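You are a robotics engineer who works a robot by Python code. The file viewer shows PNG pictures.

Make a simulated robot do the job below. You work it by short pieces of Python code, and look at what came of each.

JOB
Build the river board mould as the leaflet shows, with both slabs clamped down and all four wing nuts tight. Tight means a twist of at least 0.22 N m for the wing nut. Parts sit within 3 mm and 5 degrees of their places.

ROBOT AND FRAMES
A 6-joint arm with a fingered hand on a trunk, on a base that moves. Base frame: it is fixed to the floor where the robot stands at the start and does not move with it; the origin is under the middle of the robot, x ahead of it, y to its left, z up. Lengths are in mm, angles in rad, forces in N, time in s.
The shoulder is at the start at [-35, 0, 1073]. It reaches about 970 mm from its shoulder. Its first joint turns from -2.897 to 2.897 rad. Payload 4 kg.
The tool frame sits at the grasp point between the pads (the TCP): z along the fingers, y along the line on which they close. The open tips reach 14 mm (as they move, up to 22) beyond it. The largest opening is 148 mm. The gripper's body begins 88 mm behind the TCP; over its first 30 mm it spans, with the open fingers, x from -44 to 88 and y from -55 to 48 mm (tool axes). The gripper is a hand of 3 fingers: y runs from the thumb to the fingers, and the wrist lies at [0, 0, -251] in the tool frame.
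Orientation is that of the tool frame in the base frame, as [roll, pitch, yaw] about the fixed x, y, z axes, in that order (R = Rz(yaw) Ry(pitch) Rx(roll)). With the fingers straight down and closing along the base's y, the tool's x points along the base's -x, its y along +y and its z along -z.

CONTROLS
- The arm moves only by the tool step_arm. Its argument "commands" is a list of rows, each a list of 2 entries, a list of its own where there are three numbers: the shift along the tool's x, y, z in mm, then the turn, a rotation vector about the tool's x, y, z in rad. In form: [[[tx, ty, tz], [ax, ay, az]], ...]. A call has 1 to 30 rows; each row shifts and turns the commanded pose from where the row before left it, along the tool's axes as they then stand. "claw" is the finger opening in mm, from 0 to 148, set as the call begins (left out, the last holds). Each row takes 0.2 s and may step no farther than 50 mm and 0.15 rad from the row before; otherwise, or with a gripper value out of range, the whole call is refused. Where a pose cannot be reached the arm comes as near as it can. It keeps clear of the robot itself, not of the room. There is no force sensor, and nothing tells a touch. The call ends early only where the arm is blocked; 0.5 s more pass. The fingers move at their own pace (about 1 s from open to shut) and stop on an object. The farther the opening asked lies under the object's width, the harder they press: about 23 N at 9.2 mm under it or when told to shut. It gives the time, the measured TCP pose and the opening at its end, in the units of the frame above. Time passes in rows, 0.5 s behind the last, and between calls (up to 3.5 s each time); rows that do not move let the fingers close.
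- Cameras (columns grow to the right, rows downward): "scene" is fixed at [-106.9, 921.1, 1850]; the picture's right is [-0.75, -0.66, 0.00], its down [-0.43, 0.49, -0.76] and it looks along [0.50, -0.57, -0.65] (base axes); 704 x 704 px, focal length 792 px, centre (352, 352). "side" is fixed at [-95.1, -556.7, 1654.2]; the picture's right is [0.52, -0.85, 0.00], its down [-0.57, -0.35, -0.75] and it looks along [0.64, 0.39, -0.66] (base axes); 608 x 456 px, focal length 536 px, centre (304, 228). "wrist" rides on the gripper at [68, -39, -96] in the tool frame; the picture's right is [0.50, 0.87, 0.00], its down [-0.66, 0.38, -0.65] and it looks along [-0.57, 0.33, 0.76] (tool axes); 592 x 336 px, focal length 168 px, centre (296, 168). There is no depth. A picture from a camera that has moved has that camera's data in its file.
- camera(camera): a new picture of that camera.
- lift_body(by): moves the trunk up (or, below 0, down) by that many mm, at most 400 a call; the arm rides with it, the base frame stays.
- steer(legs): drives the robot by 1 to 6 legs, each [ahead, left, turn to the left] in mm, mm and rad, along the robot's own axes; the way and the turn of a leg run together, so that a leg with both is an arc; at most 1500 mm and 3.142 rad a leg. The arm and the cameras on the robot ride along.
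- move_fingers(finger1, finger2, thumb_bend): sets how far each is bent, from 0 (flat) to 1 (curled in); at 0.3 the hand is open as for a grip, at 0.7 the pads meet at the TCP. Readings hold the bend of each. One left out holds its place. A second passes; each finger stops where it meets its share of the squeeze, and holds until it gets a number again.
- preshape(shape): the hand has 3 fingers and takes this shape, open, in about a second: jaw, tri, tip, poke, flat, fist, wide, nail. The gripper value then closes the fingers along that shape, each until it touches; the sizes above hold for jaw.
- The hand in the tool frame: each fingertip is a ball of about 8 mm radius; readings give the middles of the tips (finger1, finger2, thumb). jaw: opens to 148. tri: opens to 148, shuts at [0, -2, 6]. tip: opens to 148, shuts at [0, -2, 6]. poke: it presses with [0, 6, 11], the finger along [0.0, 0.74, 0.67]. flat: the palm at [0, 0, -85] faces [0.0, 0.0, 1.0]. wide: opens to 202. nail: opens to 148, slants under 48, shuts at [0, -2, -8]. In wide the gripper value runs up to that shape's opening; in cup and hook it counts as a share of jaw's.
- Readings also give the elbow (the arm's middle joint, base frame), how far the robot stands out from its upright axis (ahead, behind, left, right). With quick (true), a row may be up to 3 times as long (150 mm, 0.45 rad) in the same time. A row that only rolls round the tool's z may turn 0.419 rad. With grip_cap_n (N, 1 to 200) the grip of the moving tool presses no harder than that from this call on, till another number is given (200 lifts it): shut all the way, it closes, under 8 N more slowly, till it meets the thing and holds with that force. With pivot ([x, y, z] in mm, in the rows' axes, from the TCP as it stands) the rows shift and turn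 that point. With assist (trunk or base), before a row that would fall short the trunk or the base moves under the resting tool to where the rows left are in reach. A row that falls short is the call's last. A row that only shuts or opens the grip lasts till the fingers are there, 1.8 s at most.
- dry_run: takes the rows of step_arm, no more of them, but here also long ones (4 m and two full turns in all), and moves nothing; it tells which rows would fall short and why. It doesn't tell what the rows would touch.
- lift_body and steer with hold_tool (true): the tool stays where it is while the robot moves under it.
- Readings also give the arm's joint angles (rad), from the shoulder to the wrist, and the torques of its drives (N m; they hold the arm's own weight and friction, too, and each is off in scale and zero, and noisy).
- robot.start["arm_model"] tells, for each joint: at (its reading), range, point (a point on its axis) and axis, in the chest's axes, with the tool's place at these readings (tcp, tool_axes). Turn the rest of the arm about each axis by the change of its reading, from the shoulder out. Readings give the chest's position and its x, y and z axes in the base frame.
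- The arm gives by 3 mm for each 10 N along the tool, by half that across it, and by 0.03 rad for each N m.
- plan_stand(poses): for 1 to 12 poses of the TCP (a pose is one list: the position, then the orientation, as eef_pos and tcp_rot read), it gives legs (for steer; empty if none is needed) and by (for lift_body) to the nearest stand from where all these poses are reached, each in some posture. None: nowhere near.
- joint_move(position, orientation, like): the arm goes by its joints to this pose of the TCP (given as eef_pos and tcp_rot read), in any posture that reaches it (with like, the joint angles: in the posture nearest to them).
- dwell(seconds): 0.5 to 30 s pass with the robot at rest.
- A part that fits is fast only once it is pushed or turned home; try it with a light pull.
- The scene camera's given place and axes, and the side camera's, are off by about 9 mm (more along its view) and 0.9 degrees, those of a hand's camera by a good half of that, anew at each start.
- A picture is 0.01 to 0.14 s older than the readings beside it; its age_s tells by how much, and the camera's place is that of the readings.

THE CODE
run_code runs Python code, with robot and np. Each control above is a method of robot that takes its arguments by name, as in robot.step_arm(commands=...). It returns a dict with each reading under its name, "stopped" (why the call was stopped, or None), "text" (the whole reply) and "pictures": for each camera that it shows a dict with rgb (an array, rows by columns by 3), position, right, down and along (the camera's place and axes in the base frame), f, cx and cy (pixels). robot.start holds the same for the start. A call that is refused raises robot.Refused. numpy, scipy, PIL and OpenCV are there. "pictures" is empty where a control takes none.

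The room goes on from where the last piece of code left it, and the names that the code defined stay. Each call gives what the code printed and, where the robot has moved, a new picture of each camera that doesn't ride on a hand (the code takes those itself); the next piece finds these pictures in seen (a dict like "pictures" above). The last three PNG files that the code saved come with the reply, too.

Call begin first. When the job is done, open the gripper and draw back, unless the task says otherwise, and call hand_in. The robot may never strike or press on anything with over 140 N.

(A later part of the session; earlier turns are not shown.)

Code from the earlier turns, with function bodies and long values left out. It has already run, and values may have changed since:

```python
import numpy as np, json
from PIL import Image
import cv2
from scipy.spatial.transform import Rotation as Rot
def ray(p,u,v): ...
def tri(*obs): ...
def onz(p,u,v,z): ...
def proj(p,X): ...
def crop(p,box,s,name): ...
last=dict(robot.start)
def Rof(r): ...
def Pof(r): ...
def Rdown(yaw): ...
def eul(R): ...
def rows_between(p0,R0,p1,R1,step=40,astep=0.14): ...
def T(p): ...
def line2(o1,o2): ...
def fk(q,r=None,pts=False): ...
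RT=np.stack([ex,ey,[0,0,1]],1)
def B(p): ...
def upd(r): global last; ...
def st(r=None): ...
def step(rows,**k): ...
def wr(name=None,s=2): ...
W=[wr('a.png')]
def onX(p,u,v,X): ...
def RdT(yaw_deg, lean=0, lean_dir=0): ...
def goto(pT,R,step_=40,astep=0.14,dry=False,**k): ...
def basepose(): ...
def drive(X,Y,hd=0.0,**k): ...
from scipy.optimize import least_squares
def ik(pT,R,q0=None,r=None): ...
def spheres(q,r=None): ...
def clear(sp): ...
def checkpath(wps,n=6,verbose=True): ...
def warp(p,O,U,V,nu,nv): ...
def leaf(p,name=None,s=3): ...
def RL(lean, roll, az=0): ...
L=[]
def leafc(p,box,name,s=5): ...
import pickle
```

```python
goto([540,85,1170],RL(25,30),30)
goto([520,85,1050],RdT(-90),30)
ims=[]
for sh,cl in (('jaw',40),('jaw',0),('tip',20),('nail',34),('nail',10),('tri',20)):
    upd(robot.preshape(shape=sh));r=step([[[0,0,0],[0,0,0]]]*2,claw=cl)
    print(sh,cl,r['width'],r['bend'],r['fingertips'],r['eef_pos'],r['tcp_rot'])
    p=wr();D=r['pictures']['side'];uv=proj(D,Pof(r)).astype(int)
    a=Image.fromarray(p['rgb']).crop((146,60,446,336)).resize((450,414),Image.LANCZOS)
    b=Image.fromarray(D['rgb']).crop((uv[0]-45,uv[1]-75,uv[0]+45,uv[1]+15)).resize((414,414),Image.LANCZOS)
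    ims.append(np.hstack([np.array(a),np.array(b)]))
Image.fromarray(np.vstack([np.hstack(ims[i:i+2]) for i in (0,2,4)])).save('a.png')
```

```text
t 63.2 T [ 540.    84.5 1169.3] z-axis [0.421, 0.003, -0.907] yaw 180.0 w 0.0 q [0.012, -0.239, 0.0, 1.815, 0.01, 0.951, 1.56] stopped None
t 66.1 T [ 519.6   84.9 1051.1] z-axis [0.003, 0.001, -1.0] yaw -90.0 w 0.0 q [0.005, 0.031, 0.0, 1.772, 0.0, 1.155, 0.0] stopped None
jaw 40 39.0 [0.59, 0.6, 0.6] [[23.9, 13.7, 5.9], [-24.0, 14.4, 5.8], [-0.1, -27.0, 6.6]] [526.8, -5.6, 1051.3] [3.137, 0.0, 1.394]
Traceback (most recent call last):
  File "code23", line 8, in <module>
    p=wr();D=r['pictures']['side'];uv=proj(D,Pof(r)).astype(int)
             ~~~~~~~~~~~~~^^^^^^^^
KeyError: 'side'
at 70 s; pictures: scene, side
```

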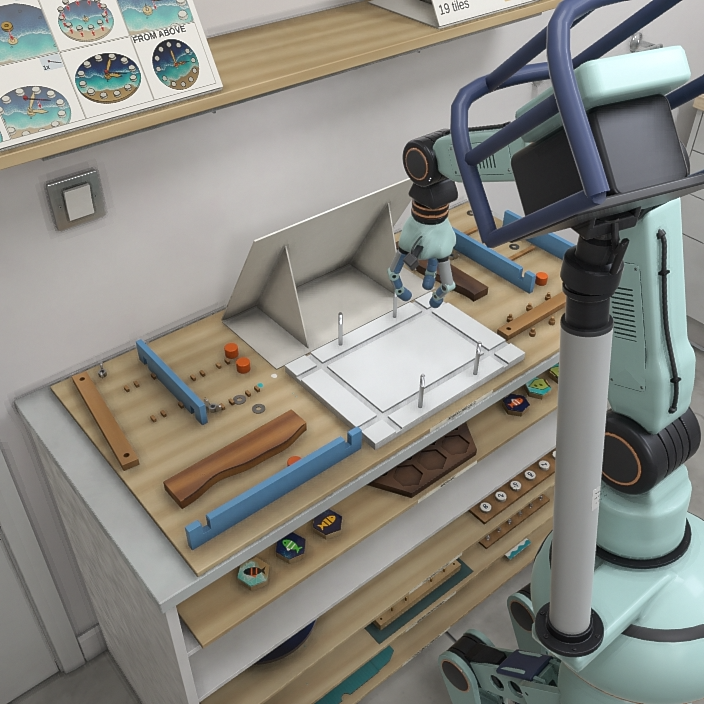

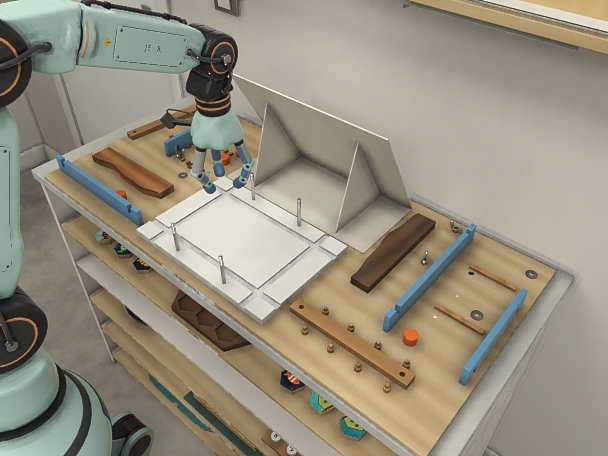

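```python
def cam(n): return robot.camera(camera=n)['pictures'][n]
Z=[[0,0,0],[0,0,0]]
ims=[]
for sh,cl in (('jaw',40),('jaw',0),('tip',20),('nail',34),('nail',10),('tri',20)):
    upd(robot.preshape(shape=sh));r=step([Z]*2,claw=cl)
    print(sh,cl,r['width'],r['bend'],r['fingertips'],r['eef_pos'],r['tcp_rot'])
    p=wr();D=cam('side');uv=proj(D,Pof(r)).astype(int)
    a=Image.fromarray(p['rgb']).crop((146,60,446,336)).resize((450,414),Image.LANCZOS)
    b=Image.fromarray(D['rgb']).crop((uv[0]-45,uv[1]-75,uv[0]+45,uv[1]+15)).resize((414,414),Image.LANCZOS)
    ims.append(np.hstack([np.array(a),np.array(b)]))
Image.fromarray(np.vstack([np.hstack(ims[i:i+2]) for i in (0,2,4)])).save('a.png')
```

```text
jaw 40 40.5 [0.59, 0.6, 0.59] [[24.0, 13.6, 5.6], [-23.6, 14.0, 6.1], [0.7, -27.8, 5.3]] [526.8, -5.6, 1051.3] [3.137, 0.0, 1.394]
jaw 0 0.0 [0.7, 0.69, 0.7] [[7.4, 4.3, 6.8], [-7.0, 3.7, 7.4], [-0.4, -8.1, 7.2]] [526.8, -5.6, 1051.3] [3.137, 0.0, 1.394]
tip 20 19.2 [0.65, 0.66, 0.64] [[14.4, 8.2, 5.5], [-14.0, 8.4, 7.3], [-0.4, -17.5, 5.4]] [526.8, -5.6, 1051.3] [3.137, 0.0, 1.394]
nail 34 33.6 [0.65, 0.66, 0.54] [[21.4, 11.8, -8.0], [-20.5, 12.2, -7.8], [0.5, -25.0, -7.8]] [526.8, -5.6, 1051.3] [3.137, 0.0, 1.394]
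nail 10 9.1 [0.73, 0.73, 0.61] [[10.4, 5.3, -8.7], [-9.7, 5.5, -8.3], [-0.4, -13.2, -7.6]] [526.8, -5.6, 1051.3] [3.137, 0.0, 1.394]
tri 20 19.2 [0.65, 0.65, 0.65] [[14.1, 7.7, 6.0], [-15.7, 7.6, 6.4], [-0.3, -18.6, 6.2]] [526.8, -5.6, 1051.3] [3.137, 0.0, 1.394]
at 95 s; pictures: scene, side, a.png
```

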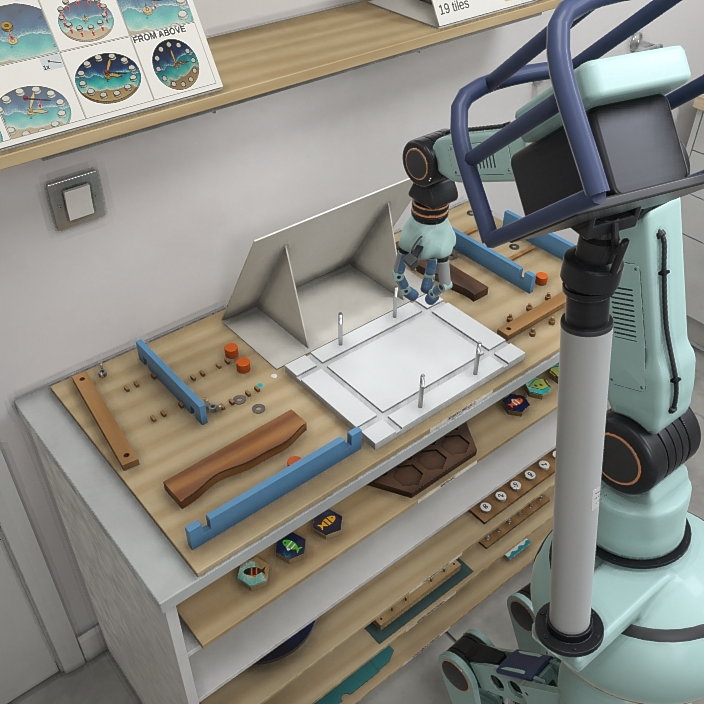

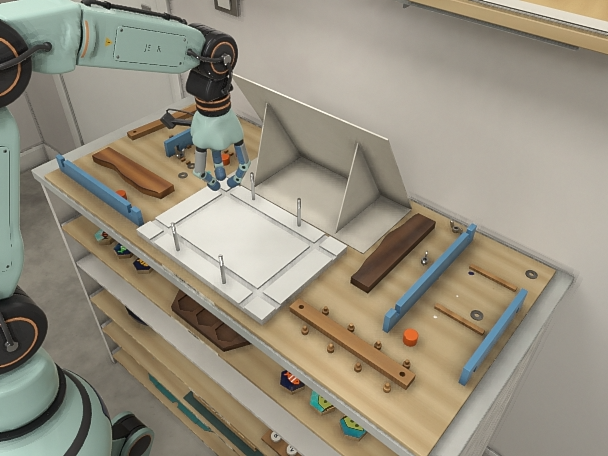

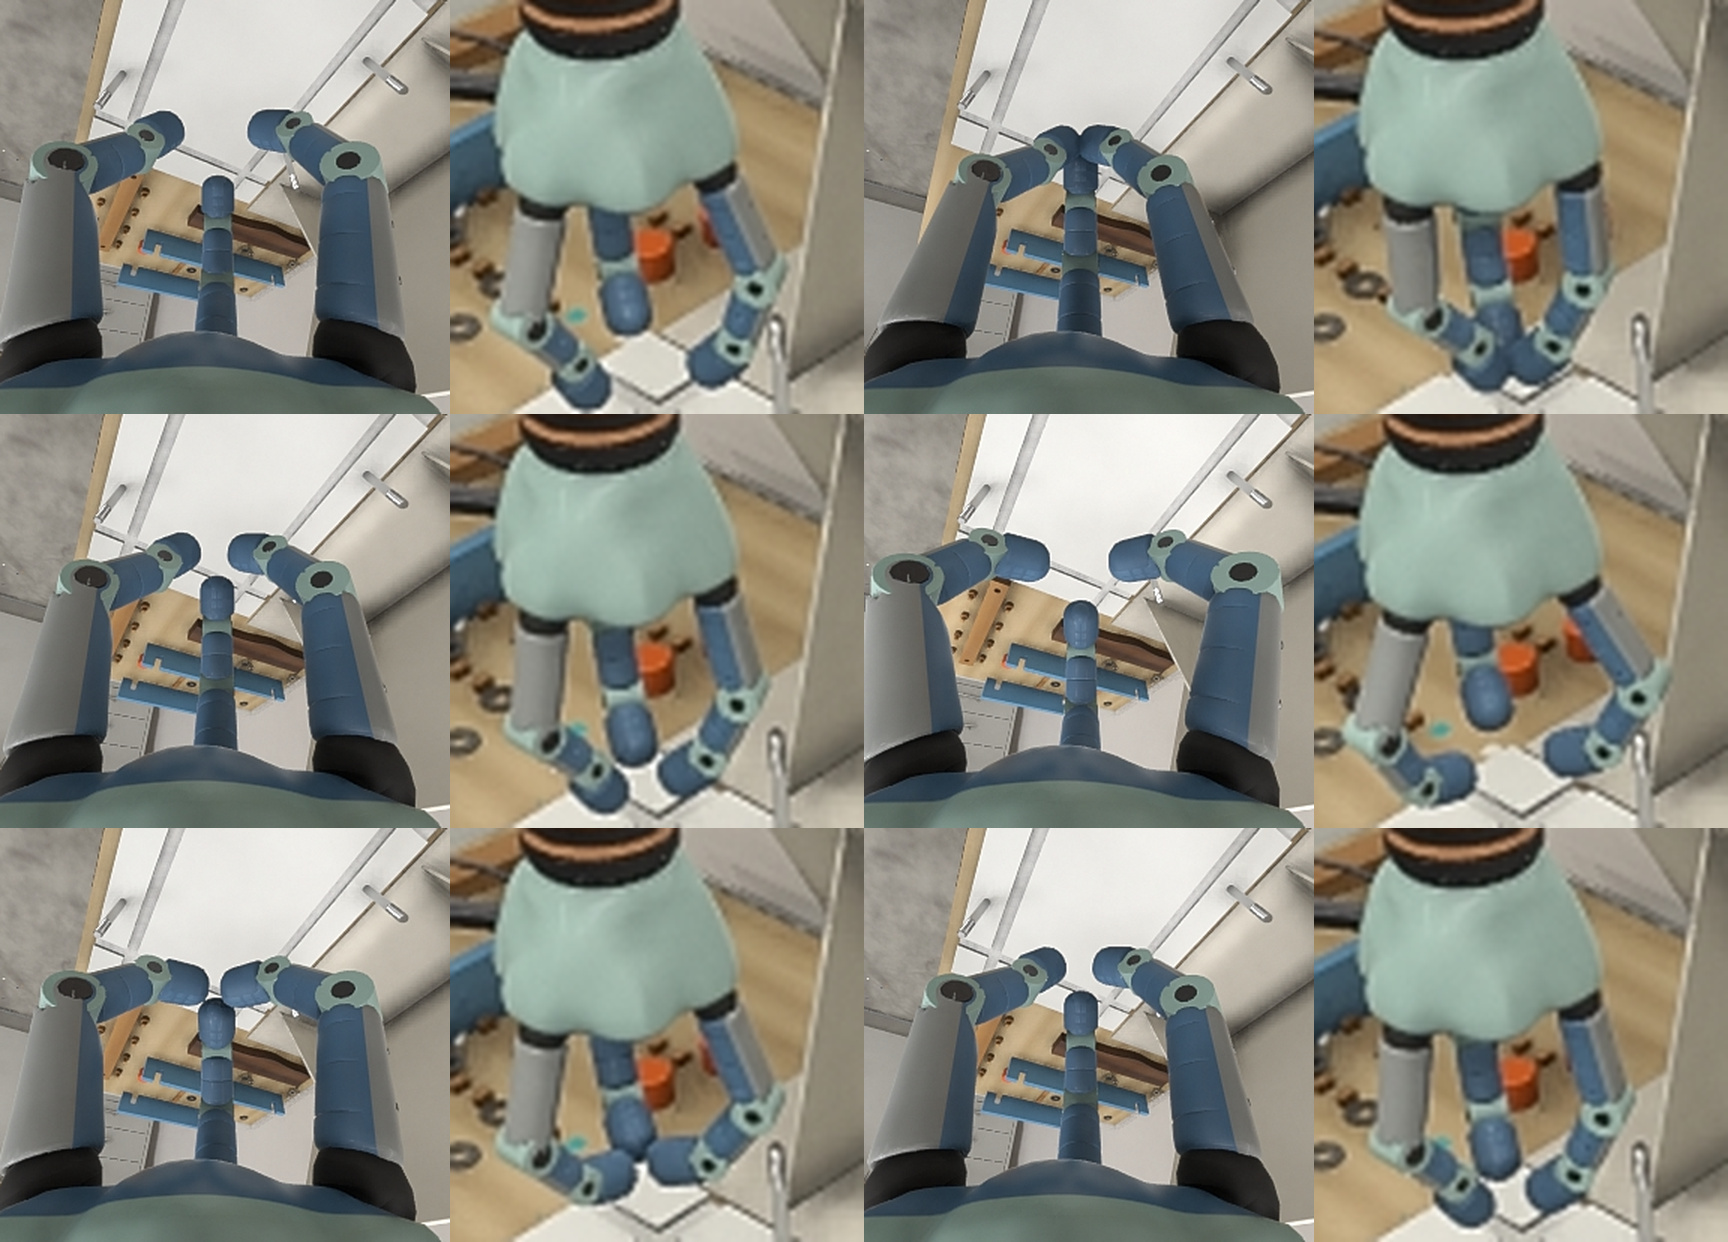

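```python
cmd=[Pof(last),Rof(last)]
def err():
    return T(Pof(last)-cmd[0]),RT.T@Rot.from_matrix(Rof(last)@cmd[1].T).as_rotvec()*1000
def mv(pT=None,R=None,step_=40,astep=0.14,quiet=False,hold=0,**k):
    p1=cmd[0] if pT is None else B(pT);R1=cmd[1] if R is None else R
    rv=Rot.from_matrix(cmd[1].T@R1).as_rotvec()
    rows=rows_between(cmd[0],cmd[1],p1,R1,step_,astep)+[Z]*hold
    r=step(rows,**k);cmd[0]=p1.copy();cmd[1]=R1.copy()
    e=err()
    if not quiet: print('mv',np.round(T(p1),1),'err',e[0],e[1],'w',r['width'],'q',np.round(r['joint angles'],2).tolist(),r['stopped'] or '')
    if r['stopped']: raise RuntimeError(r['stopped'])
    return r
def wc(name=None,s=2):
    p=wr(name,s);p['cmd']=(cmd[0].copy(),cmd[1].copy());return p
upd(robot.preshape(shape='jaw'))
C=[]
for (x,y,z,yaw) in ((540,85,1010,-90),(540,40,1000,-45),(560,85,1010,0),(580,130,1000,45),(560,140,1030,80),(540,85,1000,20),(520,0,1000,-60),(540,40,1020,-120),(520,85,1000,-160),(520,120,1000,-205),(540,120,1040,-240)):
    mv([x,y,z],RdT(yaw));C.append(wc())
def mosaic(ims,nc,name,s=1):
    ims=[np.array(i) for i in ims]
    while len(ims)%nc: ims.append(np.zeros_like(ims[0]))
    im=Image.fromarray(np.vstack([np.hstack(ims[i:i+nc]) for i in range(0,len(ims),nc)]))
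    if s!=1: im=im.resize((int(im.width*s),int(im.height*s)),Image.LANCZOS)
    im.save(name)
mosaic([c['rgb'] for c in C],3,'a.png')
```

```text
mv [ 540.   85. 1010.] err [-1.   1.9  0. ] [-1.  10.6  6. ] w 147.1 q [0.0, 0.13, 0.0, 1.76, 0.0, 1.08, -0.01] 
mv [ 540.   40. 1000.] err [0.1 1.9 0.5] [3.1 6.8 4.6] w 147.1 q [0.11, 0.14, 0.0, 1.78, 0.02, 1.05, -0.91] 
mv [ 560.   85. 1010.] err [-0.8  1.5 -2. ] [-5.6  5.   4.2] w 147.1 q [0.0, 0.17, 0.0, 1.7, -0.0, 1.09, -1.57] 
mv [ 580.  130. 1000.] err [ 0.1  0.9 -1.9] [-2.4  8.9  4. ] w 147.1 q [-0.09, 0.24, 0.0, 1.62, -0.02, 1.11, -2.26] 
mv [ 560.  140. 1030.] err [0.3 0.8 0.1] [2.3 7.3 6.1] w 147.1 q [-0.12, 0.17, 0.0, 1.65, -0.02, 1.16, -2.84] 
mv [ 540.   85. 1000.] err [ 0.1  0.3 -0.9] [2.7 3.1 3.3] w 147.1 q [0.01, 0.13, 0.0, 1.79, 0.0, 1.04, -1.93] 
mv [ 520.    0. 1000.] err [ 0.4 -0.3 -1.1] [-2.4  6.2  3.4] w 147.1 q [0.21, 0.11, 0.0, 1.83, 0.04, 1.03, -0.75] 
mv [ 540.   40. 1020.] err [1.1 1.1 0.5] [-3.7  9.7  4.6] w 147.1 q [0.11, 0.13, 0.0, 1.74, 0.02, 1.11, 0.41] 
mv [ 520.   85. 1000.] err [ 0.2  0.4 -0.9] [-2.2  7.7  3.7] w 147.1 q [0.0, 0.09, 0.0, 1.86, -0.0, 1.03, 1.22] 
mv [ 520.  120. 1000.] err [1.4 1.8 0.3] [0.5 9.7 4.1] w 147.1 q [-0.08, 0.09, 0.0, 1.84, -0.02, 1.03, 2.1] 
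mv [ 540.  120. 1040.] err [ 1.   1.1 -0.9] [-0.1  4.1 -2. ] w 147.1 q [-0.08, 0.1, 0.0, 1.72, -0.01, 1.15, 2.71]
at 114 s; pictures: scene, side, a.png
```

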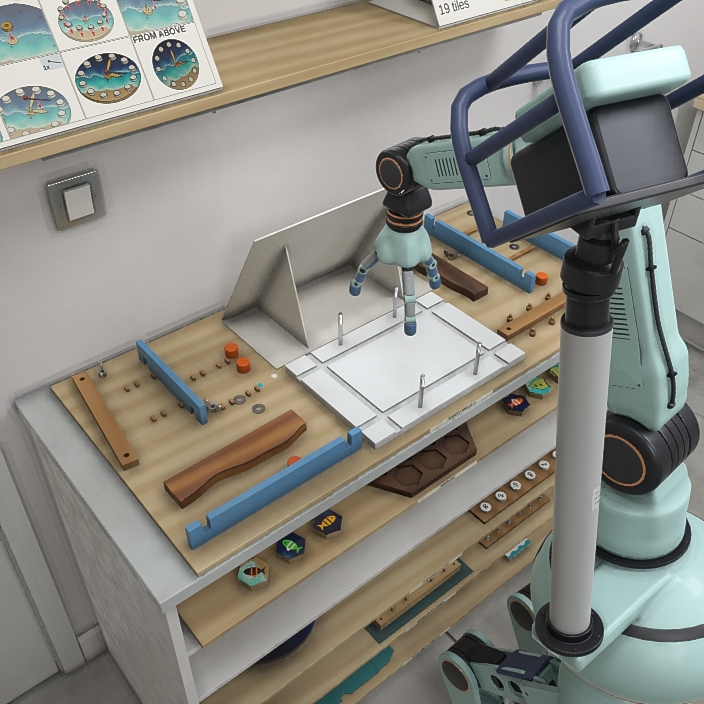

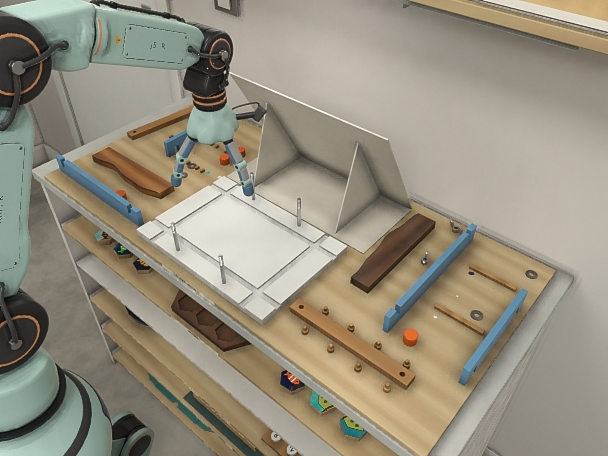

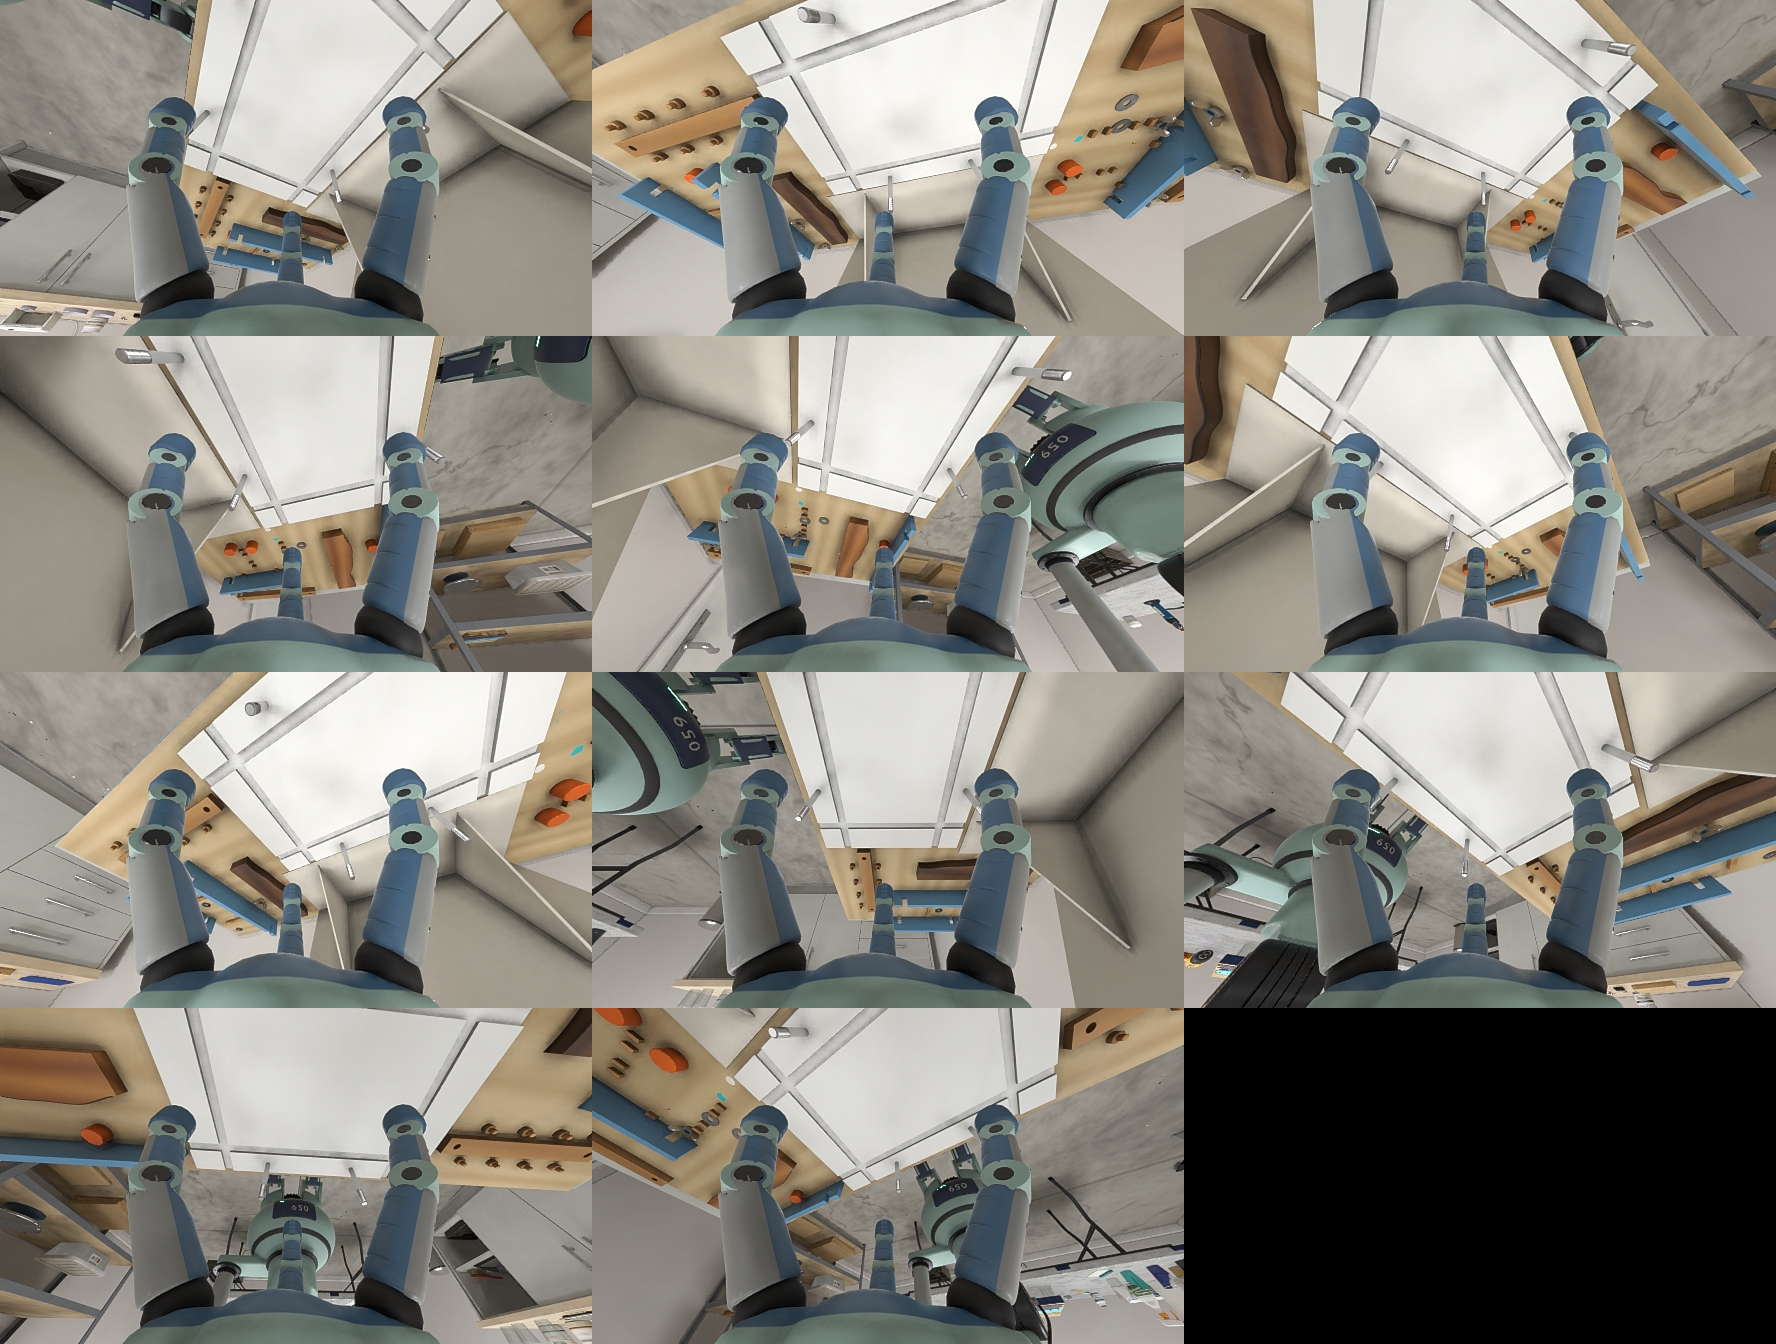

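```python
dp=np.mean([Pof(c['r'])-c['cmd'][0] for c in C],0);dr=np.mean([Rot.from_matrix(Rof(c['r'])@c['cmd'][1].T).as_rotvec() for c in C],0)
dR=Rot.from_rotvec(dr).as_matrix()
for c in C: c['cmd']=(c['cmd'][0]+dp,dR@c['cmd'][1])
cmd=[cmd[0]+dp,dR@cmd[1]]
# nominal camera in the tool frame
ps=[];Rs=[]
for c in C+L:
    R=Rof(c['r']);ps.append(R.T@(c['position']-Pof(c['r'])));Rs.append(R.T@np.stack([c['right'],c['down'],c['along']],1))
CP0=np.mean(ps,0);CR0=Rot.from_matrix(np.array(Rs)).mean().as_matrix();print(CP0,np.std(ps,0),np.round(CR0,4).tolist())
CP,CR,CF=CP0.copy(),CR0.copy(),167.6
def mk(c,pose=None):
    p,R=pose or c['cmd'];M=R@CR
    return dict(rgb=c['rgb'],position=p+R@CP,right=M[:,0],down=M[:,1],along=M[:,2],f=CF,cx=296.,cy=168.)
def top(p,z,X0,X1,Y0,Y1,s=2,grid=None):
    im=warp(p,B([X1,Y1,z]),B([0,-1,0])/s,B([-1,0,0])/s,int((Y1-Y0)*s),int((X1-X0)*s))
    if grid:
        im=im.copy()
        for X in np.arange(np.ceil(X0/grid)*grid,X1,grid):
            v=int((X1-X)*s);im[v,::4]=(255,0,0);cv2.putText(im,'%d'%X,(2,v-2),0,0.4,(255,0,0),1)
        for Y in np.arange(np.ceil(Y0/grid)*grid+(grid if Y0%grid==0 else 0),Y1,grid):
            u=int((Y1-Y)*s);im[::4,u]=(255,0,0);cv2.putText(im,'%d'%Y,(u+2,12),0,0.4,(255,0,0),1)
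    return im
mosaic([top(mk(C[i]),868,400,720,-130,300,2,50) for i in (1,6,9,10)],2,'a.png')
```

```text
[ 67.4 -38.5 -96.8] [1.  0.9 0.9] [[0.5003, -0.6555, -0.5657], [0.8658, 0.3785, 0.3271], [-0.0003, -0.6535, 0.7569]]
Traceback (most recent call last):
  File "code26", line 24, in <module>
    mosaic([top(mk(C[i]),868,400,720,-130,300,2,50) for i in (1,6,9,10)],2,'a.png')
            ~~~^^^^^^^^^^^^^^^^^^^^^^^^^^^^^^^^^^^^
  File "code26", line 20, in top
    v=int((X1-X)*s);im[v,::4]=(255,0,0);cv2.putText(im,'%d'%X,(2,v-2),0,0.4,(255,0,0),1)
                    ~~^^^^^^^
IndexError: index 640 is out of bounds for axis 0 with size 640
at 114 s; pictures: none, as the robot has not moved
```

```python
def top(p,z,X0,X1,Y0,Y1,s=2,grid=None):
    im=warp(p,B([X1,Y1,z]),B([0,-1,0])/s,B([-1,0,0])/s,int((Y1-Y0)*s),int((X1-X0)*s))
    if grid:
        im=im.copy()
        for X in np.arange(np.ceil(X0/grid)*grid,X1+1,grid):
            v=int((X1-X)*s)
            if 0<=v<im.shape[0]: im[v,::4]=(255,0,0);cv2.putText(im,'%d'%X,(2,v-2),0,0.4,(255,0,0),1)
        for Y in np.arange(np.ceil(Y0/grid)*grid,Y1+1,grid):
            u=int((Y1-Y)*s)
            if 0<=u<im.shape[1]: im[::4,u]=(255,0,0);cv2.putText(im,'%d'%Y,(u+2,12),0,0.4,(255,0,0),1)
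    return im
mosaic([top(mk(C[i]),868,400,720,-130,300,2,50) for i in (1,6,9,10)],2,'a.png')
```

```text
at 114 s; pictures: a.png
```

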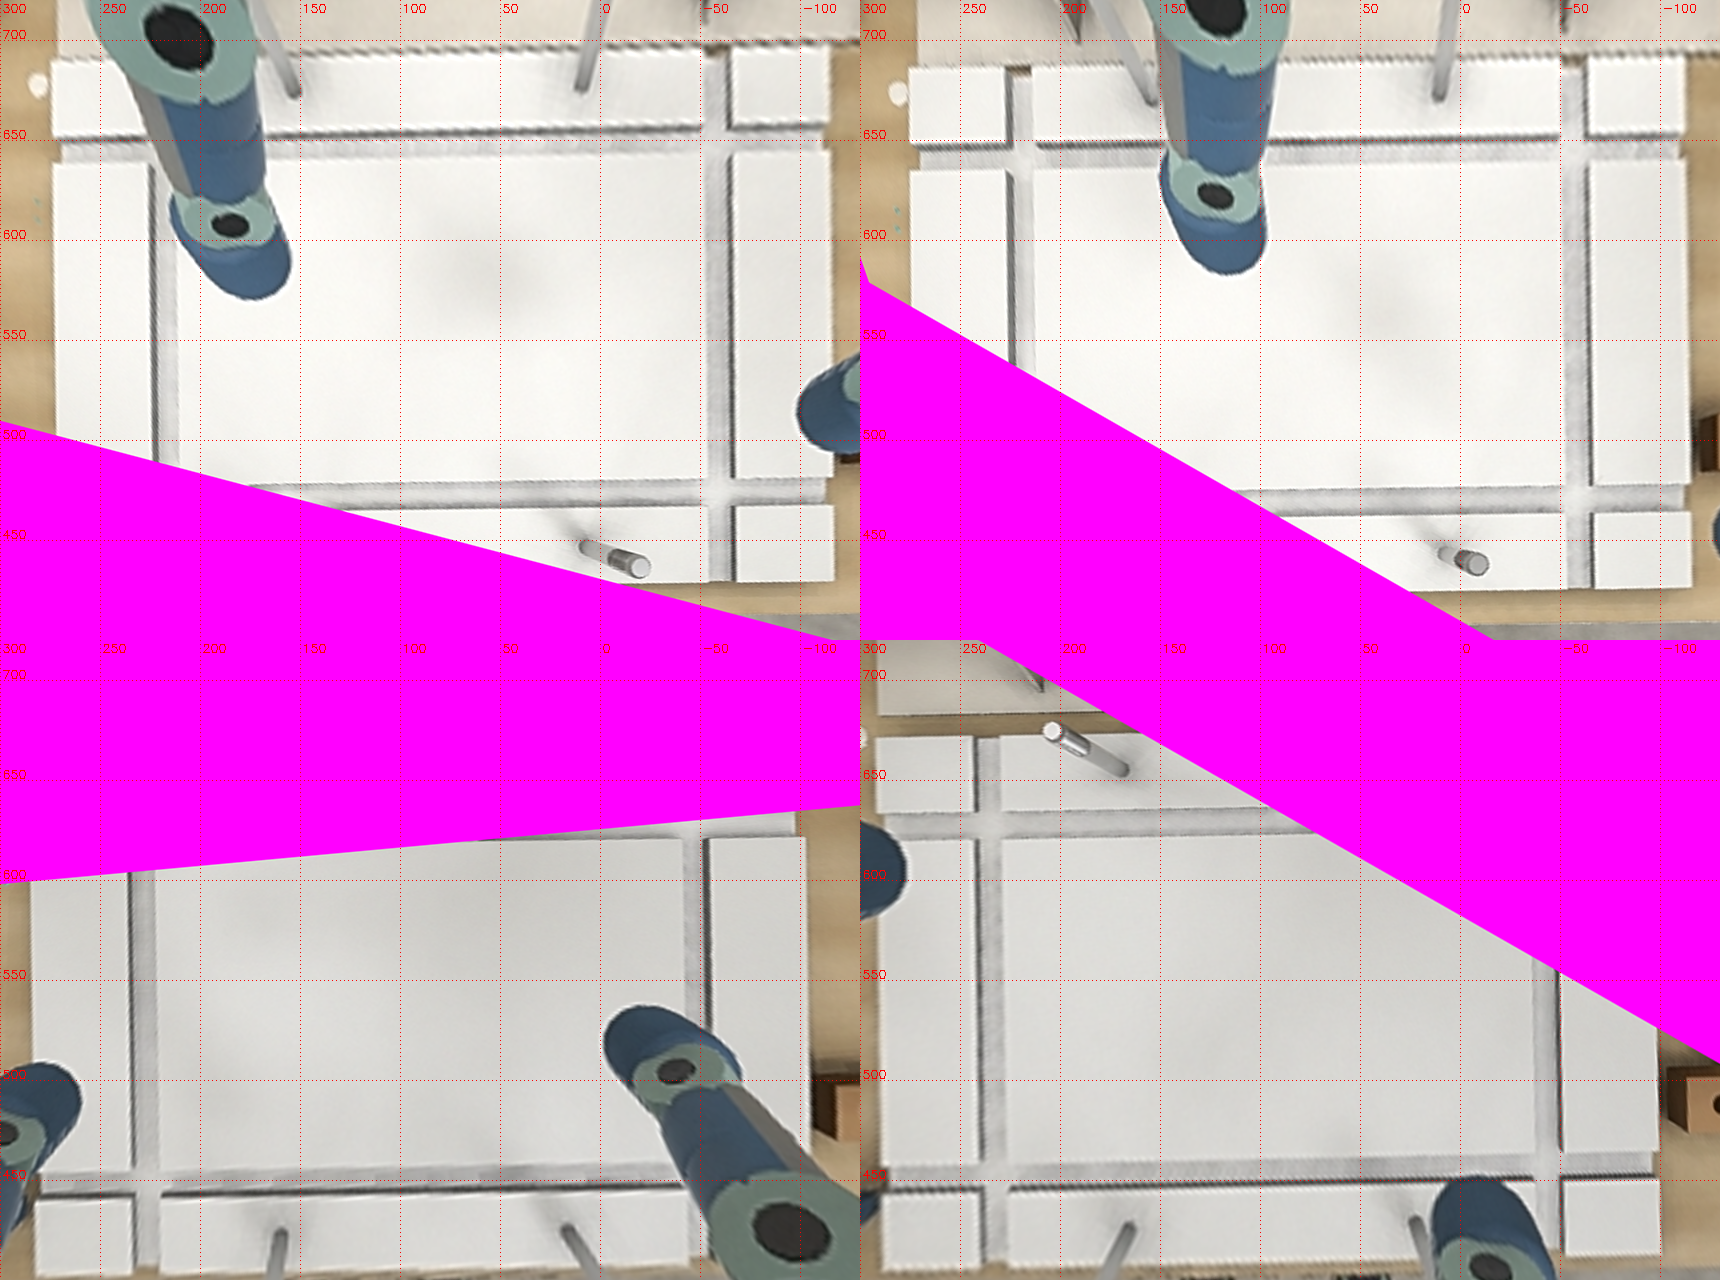

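```python
from scipy.ndimage import map_coordinates, gaussian_filter
def fr(cx,cy,yaw,z):
    c,s=np.cos(yaw),np.sin(yaw)
    return lambda P: (np.array(P,float)@np.array([[c,s,0],[-s,c,0],[0,0,1]])+[cx,cy,z])@RT.T
def cm(c,x,pose=None):
    p,R=pose or c['cmd'];M=R@CR0@Rot.from_rotvec(x[3:6]/1000).as_matrix()
    return dict(rgb=c['rgb'],position=p+R@(CP0+x[:3]),right=M[:,0],down=M[:,1],along=M[:,2],f=167.6+x[6],cx=296.,cy=168.)
pts={1:[('o',1,1,52,61),('o',1,-1,827,45),('o',-1,-1,834,581),('i',1,-1,704,153),('i',-1,-1,707,478)],
6:[('o',1,1,49,68),('o',1,-1,823,53),('o',-1,-1,831,586),('i',1,1,174,169),('i',-1,-1,704,486)],
9:[('o',-1,1,36,633),('i',-1,1,160,530),('i',1,-1,684,198)],
10:[('o',1,1,15,97),('o',-1,1,22,627),('o',-1,-1,799,614),('i',1,1,142,198),('i',-1,1,147,523),('i',-1,-1,675,513)]}
obs=[(i,k,a,b,proj(mk(C[i]),B([720-v/2,300-u/2,868]))) for i in pts for k,a,b,u,v in pts[i]]
def res0(x):
    F=fr(*x[7:11]);out=[]
    for i,k,a,b,uv in obs:
        h=x[11:13] if k=='o' else x[13:15]
        out+=list(proj(cm(C[i],x),F([a*h[0],b*h[1],0]))-uv)
    return np.r_[out,x[:3]/10,x[3:6]/20,x[6]*3]
s=least_squares(res0,np.r_[np.zeros(7),549,85.5,0.01,868,131,195,80,131],x_scale='jac');x0=s.x
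np.set_printoptions(precision=2,suppress=True);print(x0,np.std(s.fun))
# hand mask from the open-jaw pictures
A=np.array([c['rgb'] for c in C]).astype(float);sd=A.std(0).max(2)
mask_open=cv2.dilate(cv2.morphologyEx((sd<22).astype(np.uint8),cv2.MORPH_OPEN,np.ones((7,7))),np.ones((11,11)))>0
def findedges(p,P,Dv,Nv,rng=3,mask=None,pol=None,minc=6,chan=None):
    # P points, Dv edge direction, Nv outward direction (all 3D, base frame); returns idx, uv of edges, image normals
    uv=proj(p,P);t=proj(p,P+Dv)-uv;t/=np.linalg.norm(t,axis=1)[:,None];n=np.stack([-t[:,1],t[:,0]],1)
    n*=np.sign(np.sum(n*(proj(p,P+Nv)-uv),1))[:,None]
    H,Wd=p['rgb'].shape[:2]
    ok=((P-p['position'])@p['along']>20)&(uv[:,0]>rng+3)&(uv[:,0]<Wd-rng-3)&(uv[:,1]>rng+3)&(uv[:,1]<H-rng-3)
    if mask is not None: ok&=~mask[np.clip(uv[:,1].astype(int),0,H-1),np.clip(uv[:,0].astype(int),0,Wd-1)]
    idx=np.where(ok)[0]
    if len(idx)==0: return idx,np.zeros((0,2)),np.zeros((0,2))
    ss=np.arange(-rng-1,rng+1.01,0.25);img=p['rgb'].astype(float)
    chans=[chan(img)] if chan else ([img.mean(2)] if pol else [img[...,k] for k in range(3)])
    G=[]
    for ch in chans:
        prof=0
        for tt in (-1,0,1):
            q=uv[idx,None]+ss[None,:,None]*n[idx,None]+tt*t[idx,None]-0.5
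            prof=prof+map_coordinates(ch,[q[...,1],q[...,0]],order=3 if False else 1)/3
        G.append(gaussian_filter(prof,(0,2.0),order=(0,1),mode='nearest')*4)
    g=pol*G[0] if pol else np.sqrt(np.mean(np.square(G),0))
    g[:,:3]=0;g[:,-3:]=0
    k=np.clip(g.argmax(1),1,len(ss)-2);r=np.arange(len(idx));a,b,c=g[r,k-1],g[r,k],g[r,k+1]
    off=ss[k]+0.25*0.5*(a-c)/np.minimum(a-2*b+c,-1e-6);good=(b>minc)&(k>3)&(k<len(ss)-4)
    return idx[good],(uv[idx]+off[:,None]*n[idx])[good],n[idx][good]
def basemodel(LX,LY,IX,IY,g):
    P=[];Dv=[];Nv=[]
    xs=[(-LX,-IX-g,3),(-IX,IX,16),(IX+g,LX,3)];ys=[(-LY,-IY-g,4),(-IY,IY,26),(IY+g,LY,4)]
    for xa,xb,nx in xs:
        for ya,yb,ny in ys:
            for t in (np.arange(ny)+1)/(ny+1):
                for xx,sg in ((xa,-1),(xb,1)): P.append([xx,ya+(yb-ya)*t,0]);Dv.append([0,1,0]);Nv.append([sg,0,0])
            for t in (np.arange(nx)+1)/(nx+1):
                for yy,sg in ((ya,-1),(yb,1)): P.append([xa+(xb-xa)*t,yy,0]);Dv.append([1,0,0]);Nv.append([0,sg,0])
    return np.array(P,float),np.array(Dv,float),np.array(Nv,float)
def dpose(c,d): return (c['cmd'][0]+d[:3],Rot.from_rotvec(d[3:]/1000).as_matrix()@c['cmd'][1])
x=np.r_[x0,13.,np.zeros(6*len(C))]
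for it,rng in enumerate((3,2,1.5)):
    F=fr(*x[7:11]);P,Dv,Nv=basemodel(*x[11:16]);E=[]
    for i,c in enumerate(C):
        E.append(findedges(cm(c,x,dpose(c,x[16+6*i:22+6*i])),F(P),F(Dv)-F([0,0,0]),F(Nv)-F([0,0,0]),rng,mask_open,pol=-1))
    def res1(x):
        F=fr(*x[7:11]);P=F(basemodel(*x[11:16])[0]);out=[]
        for i,c in enumerate(C):
            idx,uv,n=E[i];out.append(np.sum((proj(cm(c,x,dpose(c,x[16+6*i:22+6*i])),P[idx])-uv)*n,1)/0.3)
        return np.r_[np.concatenate(out),x[:3]/5,x[3:6]/10,x[6]/0.3,(x[16:].reshape(-1,6)/[.15,.15,.15,.5,.5,.5]).ravel()]
    s=least_squares(res1,x,x_scale='jac',loss='soft_l1');x=s.x
    print(x[:16],x[9],np.median(abs(s.fun))*0.3,[len(e[0]) for e in E])
print(x[16:].reshape(-1,6))
def drawpts(p,uvs,s=2,col=(255,0,0),im=None):
    if im is None: im=cv2.resize(p['rgb'],None,fx=s,fy=s,interpolation=cv2.INTER_CUBIC)
    for u,v in uvs:
        if abs(u)<5000 and abs(v)<5000: cv2.circle(im,(int(u*s-.5+.5),int(v*s)),1,col,-1)
    return im
F=fr(*x[7:11]);P=F(basemodel(*x[11:16])[0])
mosaic([drawpts(C[i],proj(cm(C[i],x),P)) for i in (1,8)],1,'a.png')
```

```text
[  9.15   0.81  -0.     2.7  -10.08  21.04  -0.02 549.17  86.03  -0.01
 880.02 125.81 184.45  76.94 125.57] 0.48079975541622677
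[  9.45  -0.13   3.22   2.    -5.61  13.48  -0.08 549.47  86.73  -0.
 872.36 128.72 188.32  78.52 128.08  13.39] -0.0012423354948765742 0.07693230848655105 [195, 200, 181, 133, 118, 154, 157, 129, 155, 143, 151]
[  9.64  -0.23   3.22   1.73  -5.1   12.33   0.09 549.46  86.78  -0.
 871.98 128.87 188.5   78.58 128.14  13.44] -8.919679027173555e-05 0.06839858776369592 [196, 200, 186, 133, 120, 180, 170, 146, 167, 143, 156]
[  9.66  -0.24   3.22   1.69  -5.18  12.47   0.09 549.46  86.78  -0.
 871.95 128.9  188.53  78.59 128.16  13.44] -0.0002463058990692978 0.06807238889313211 [198, 199, 186, 133, 120, 180, 170, 145, 167, 143, 157]
[[-0.   -0.06  1.04  0.27  0.9   1.42]
 [-0.66  1.01  0.13  3.24  0.19  0.86]
 [-0.29  0.07 -1.23 -0.34  0.22  1.78]
 [-0.16 -0.18 -0.71 -0.82  3.34 -0.04]
 [-0.12  0.09  0.13  0.44  0.15  0.66]
 [ 0.68  0.08 -0.33  1.95 -0.86 -1.59]
 [ 0.16 -0.26  0.2  -1.66 -1.63 -0.39]
 [-0.04 -0.12  0.1  -0.27  1.5   0.78]
 [-0.03 -0.2  -0.18 -1.59 -0.07 -1.51]
 [ 1.08  0.22  0.59 -0.01 -0.15 -0.83]
 [ 0.42  0.04 -0.59 -0.15 -3.44 -4.36]]
at 114 s; pictures: a.png
```

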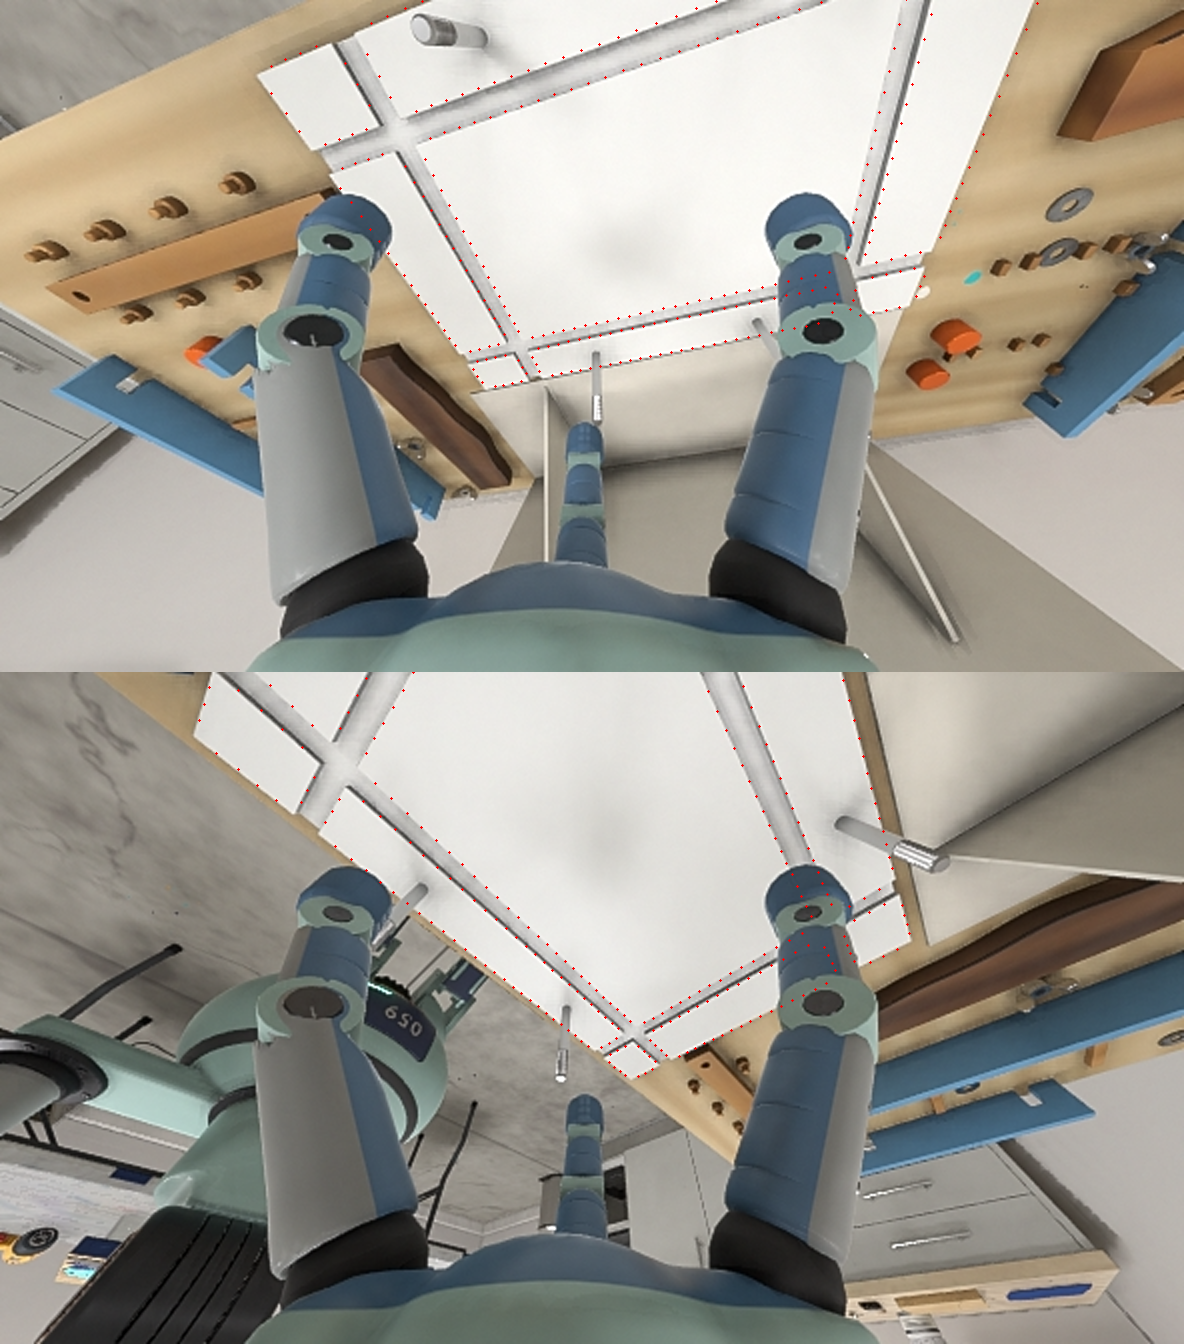

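```python
def fitpose(c,xc,F,dims,mask,pose0,its=(3,2,1.5)):
    P,Dv,Nv=basemodel(*dims);O=F([0,0,0]);P,Dv,Nv=F(P),F(Dv)-O,F(Nv)-O;d=np.zeros(6)
    ps=lambda d:(pose0[0]+d[:3],Rot.from_rotvec(d[3:]/1000).as_matrix()@pose0[1])
    for rng in its:
        idx,uv,n=findedges(cm(c,xc,ps(d)),P,Dv,Nv,rng,mask,pol=-1)
        s=least_squares(lambda d:np.r_[np.sum((proj(cm(c,xc,ps(d)),P[idx])-uv)*n,1)/0.15,d/[2,2,2,6,6,6]],d,loss='soft_l1');d=s.x
    return d,ps(d)
dv=lambda a,b:np.r_[a[0]-b[0],Rot.from_matrix(a[1]@b[1].T).as_rotvec()*1000]
V=[];Rd=[];Cd=[];Fk=[]
for c in C:
    V.append(fitpose(c,x,F,x[11:16],mask_open,c['cmd'])[0])
    Rd.append(dv((Pof(c['r']),Rof(c['r'])),c['cmd']))
    Rc=np.stack([c['right'],c['down'],c['along']],1)@CR0.T;Rc=Rot.from_matrix(Rc).as_matrix()
    Cd.append(dv((c['position']-Rc@CP0,Rc),c['cmd']))
    Fk.append(dv(fk(c['r']['joint angles'],c['r']),c['cmd']))
V,Rd,Cd,Fk=map(np.array,(V,Rd,Cd,Fk))
for n,a in (('vis',V),('read',Rd),('camdata',Cd),('fk',Fk)): print(n);print(a);print('mean',a.mean(0),'sd',a.std(0),'sd vs vis',(a-V).std(0))
```

```text
vis
[[ 0.43 -0.49  1.25  2.56  3.57  2.02]
 [-0.72  0.96  0.12  3.5   0.05  1.25]
 [-0.32  0.33 -1.23 -1.48  0.04  1.87]
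 [ 0.33 -0.01 -0.83 -1.48  6.08  0.15]
 [-0.19 -0.14  0.24  1.24 -0.05  1.17]
 [ 0.38 -0.02 -0.48  2.45 -3.01 -1.65]
 [-0.02 -0.1   0.18 -2.49 -2.83 -0.6 ]
 [ 0.55 -0.18  0.14 -0.09  4.5   0.87]
 [-0.13 -0.16 -0.19 -1.83 -0.66 -1.77]
 [ 1.33  0.25  0.65  0.03  0.84 -1.54]
 [ 0.11  0.28 -0.62 -1.3  -5.07 -4.72]]
mean [ 0.16  0.07 -0.07  0.1   0.32 -0.27] sd [0.51 0.36 0.67 1.95 3.2  1.94] sd vs vis [0. 0. 0. 0. 0. 0.]
read
[[-1.11  1.03  0.57  0.36  3.39  2.17]
 [ 0.02  0.86  1.07  3.78 -1.06  0.77]
 [-1.02  0.67 -1.43 -5.1  -1.35  0.41]
 [-0.16 -0.12 -1.33 -1.31  1.96  0.15]
 [ 0.03 -0.21  0.67  3.07 -0.41  2.29]
 [-0.31 -0.67 -0.33  2.74 -4.61 -0.52]
 [-0.1  -1.37 -0.53 -1.78 -0.69 -0.42]
 [ 0.82 -0.04  1.07 -2.38  2.96  0.76]
 [-0.21 -0.61 -0.33 -1.28  0.75 -0.09]
 [ 1.27  0.51  0.87  1.73  2.22  0.31]
 [ 0.77 -0.05 -0.33  0.19 -3.16 -5.83]]
mean [0. 0. 0. 0. 0. 0.] sd [0.7  0.69 0.87 2.57 2.42 2.04] sd vs vis [0.63 0.67 0.55 1.72 1.82 1.03]
camdata
[[-0.54 -2.16  1.65  2.04  2.32  0.9 ]
 [-1.55 -0.29 -0.39  2.72  2.35  1.33]
 [-1.37 -0.52 -1.52 -0.72 -1.85  2.92]
 [-0.19 -2.21 -0.69 -1.95  3.92  1.52]
 [ 0.09 -0.76  0.55  1.73  0.35  1.93]
 [-0.92 -1.77 -1.    0.38 -5.21 -0.88]
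 [-0.44 -0.7  -0.1  -3.37 -0.09  0.28]
 [ 1.21 -0.92 -0.21 -2.32  4.48  0.5 ]
 [-0.99 -0.43 -0.31 -1.93  1.79 -3.24]
 [ 1.78 -0.54  0.74  2.02  2.37 -0.14]
 [ 0.54 -1.11 -0.73  0.32 -4.73 -4.98]]
mean [-0.22 -1.04 -0.18 -0.1   0.52  0.01] sd [1.   0.66 0.84 1.99 3.09 2.21] sd vs vis [0.67 0.56 0.3  1.28 1.8  0.94]
fk
[[ 0.31  0.55  1.09  0.39  3.05  3.51]
 [ 0.06  0.54  0.38  2.26 -0.47  1.78]
 [-0.03  1.39 -1.42 -2.64 -2.3   3.06]
 [-0.05  1.06 -1.21 -1.75  5.69  1.37]
 [ 0.39  1.05  0.16  1.99  0.96  1.05]
 [ 0.34  0.34 -0.67  1.44 -3.93  0.16]
 [ 1.1  -0.31 -0.5  -3.1  -0.42  0.5 ]
 [ 0.92  0.21  0.01 -1.7   4.92  1.05]
 [ 0.36  0.16  0.09 -1.95 -0.29 -2.71]
 [ 1.88  1.21  0.96  1.12  0.6  -0.46]
 [ 0.33  1.35 -0.27  1.05 -4.46 -6.1 ]]
mean [ 0.51  0.69 -0.12 -0.26  0.31  0.29] sd [0.55 0.54 0.76 1.89 3.12 2.58] sd vs vis [0.4  0.54 0.31 1.26 1.15 0.97]
at 114 s; pictures: none, as the robot has not moved
```

```python
for (xx,y,z,yaw,ln,ld) in ((540,85,1120,-170,0,0),(560,85,1060,-200,30,0),(560,40,1000,-130,25,-90),(560,130,1000,-100,25,90),(520,85,990,-60,20,180),(560,85,950,-90,0,0),(560,85,1130,-30,0,0),(560,140,1010,20,25,90),(560,30,1010,20,25,-90),(560,85,980,-30,0,0)):
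    mv([xx,y,z],RdT(yaw,ln,ld));C.append(wc())
SM=[]
for i in range(8):
    mv([560,85+0.4*(i+1),980],quiet=True);SM.append(wc())
for c in SM:
    d=fitpose(c,x,F,x[11:16],mask_open,c['cmd'])[0];print(d,'| read',dv((Pof(c['r']),Rof(c['r'])),c['cmd']))
```

```text
mv [ 540.   85. 1120.] err [-0.53 -0.29  0.5 ] [ 5.22 -3.14 -0.74] w 147.1 q [0.01, 0.04, 0.0, 1.55, 0.0, 1.36, 1.39] 
mv [ 560.   85. 1060.] err [ 1.14 -1.18 -0.7 ] [ 6.61  0.57 -5.25] w 147.1 q [0.01, -0.16, 0.0, 2.09, 0.01, 0.51, 1.91] 
mv [ 560.   40. 1000.] err [ 0.58  1.09 -0.4 ] [-2.49 -0.75 -0.33] w 147.1 q [-0.13, 0.21, 0.0, 1.74, -0.51, 1.13, 1.08] 
mv [ 560.  130. 1000.] err [-0.54 -1.61 -0.6 ] [-2.6  -1.53 -2.78] w 147.1 q [0.14, 0.21, 0.0, 1.74, 0.51, 1.12, -0.21] 
mv [520.  85. 990.] err [-0.06  1.07  0.8 ] [-1.74 -0.68  1.93] w 147.1 q [0.0, 0.32, 0.0, 1.58, 0.0, 1.42, -0.52] 
mv [560.  85. 950.] err [ 1.01 -1.    0.8 ] [ 2.   -4.59 -1.02] w 147.1 q [0.01, 0.24, 0.0, 1.79, 0.0, 0.93, -0.0] 
mv [ 560.   85. 1130.] err [0.73 1.19 1.2 ] [-0.63 -4.26 -2.21] w 147.1 q [0.0, 0.1, 0.0, 1.44, 0.0, 1.41, -1.04] 
mv [ 560.  140. 1010.] err [ 0.52  1.47 -0.5 ] [ 0.87 -3.87  0.69] w 147.1 q [0.12, 0.2, 0.0, 1.73, 0.51, 1.14, -2.27] 
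mv [ 560.   30. 1010.] err [ 0.47  0.11 -0.2 ] [ 1.32 -5.94 -1.17] w 147.1 q [-0.11, 0.2, 0.0, 1.73, -0.51, 1.13, -1.57] 
mv [560.  85. 980.] err [-1.19 -0.57 -1.1 ] [ 2.75 -0.43 -0.22] w 147.1 q [0.01, 0.2, 0.0, 1.75, 0.0, 1.01, -1.05] 
[-0.1   0.01  0.36  3.24 -2.05  0.74] | read [-0.84 -1.55  0.3   2.63 -0.89  1.78]
[ 0.42  0.04  0.36  3.31 -2.61  1.  ] | read [ 0.89 -0.05  0.1   2.63 -0.89  1.78]
[ 0.44 -0.34 -0.64  3.3  -2.72  1.23] | read [ 0.62 -0.34 -1.3   2.63 -0.89  1.78]
[ 0.28 -0.78  0.32  3.59 -2.37  1.24] | read [ 1.85 -0.33  0.8   2.63 -0.89  1.78]
[ 0.28 -1.19  0.33  3.49 -2.48  1.33] | read [ 1.78 -0.73  0.8   2.63 -0.89  1.78]
[ 0.37 -0.12  0.3   3.1  -1.92  0.98] | read [ 1.41  0.18  1.1   2.63 -0.89  1.78]
[ 0.28 -0.51  0.33  3.18 -1.97  1.05] | read [ 1.34 -0.22  1.1   2.63 -0.89  1.78]
[ 0.36  0.57  0.32  2.83 -1.95  0.77] | read [-0.03  0.69  0.1   2.63 -0.89  1.78]
at 137 s; pictures: scene, side
```

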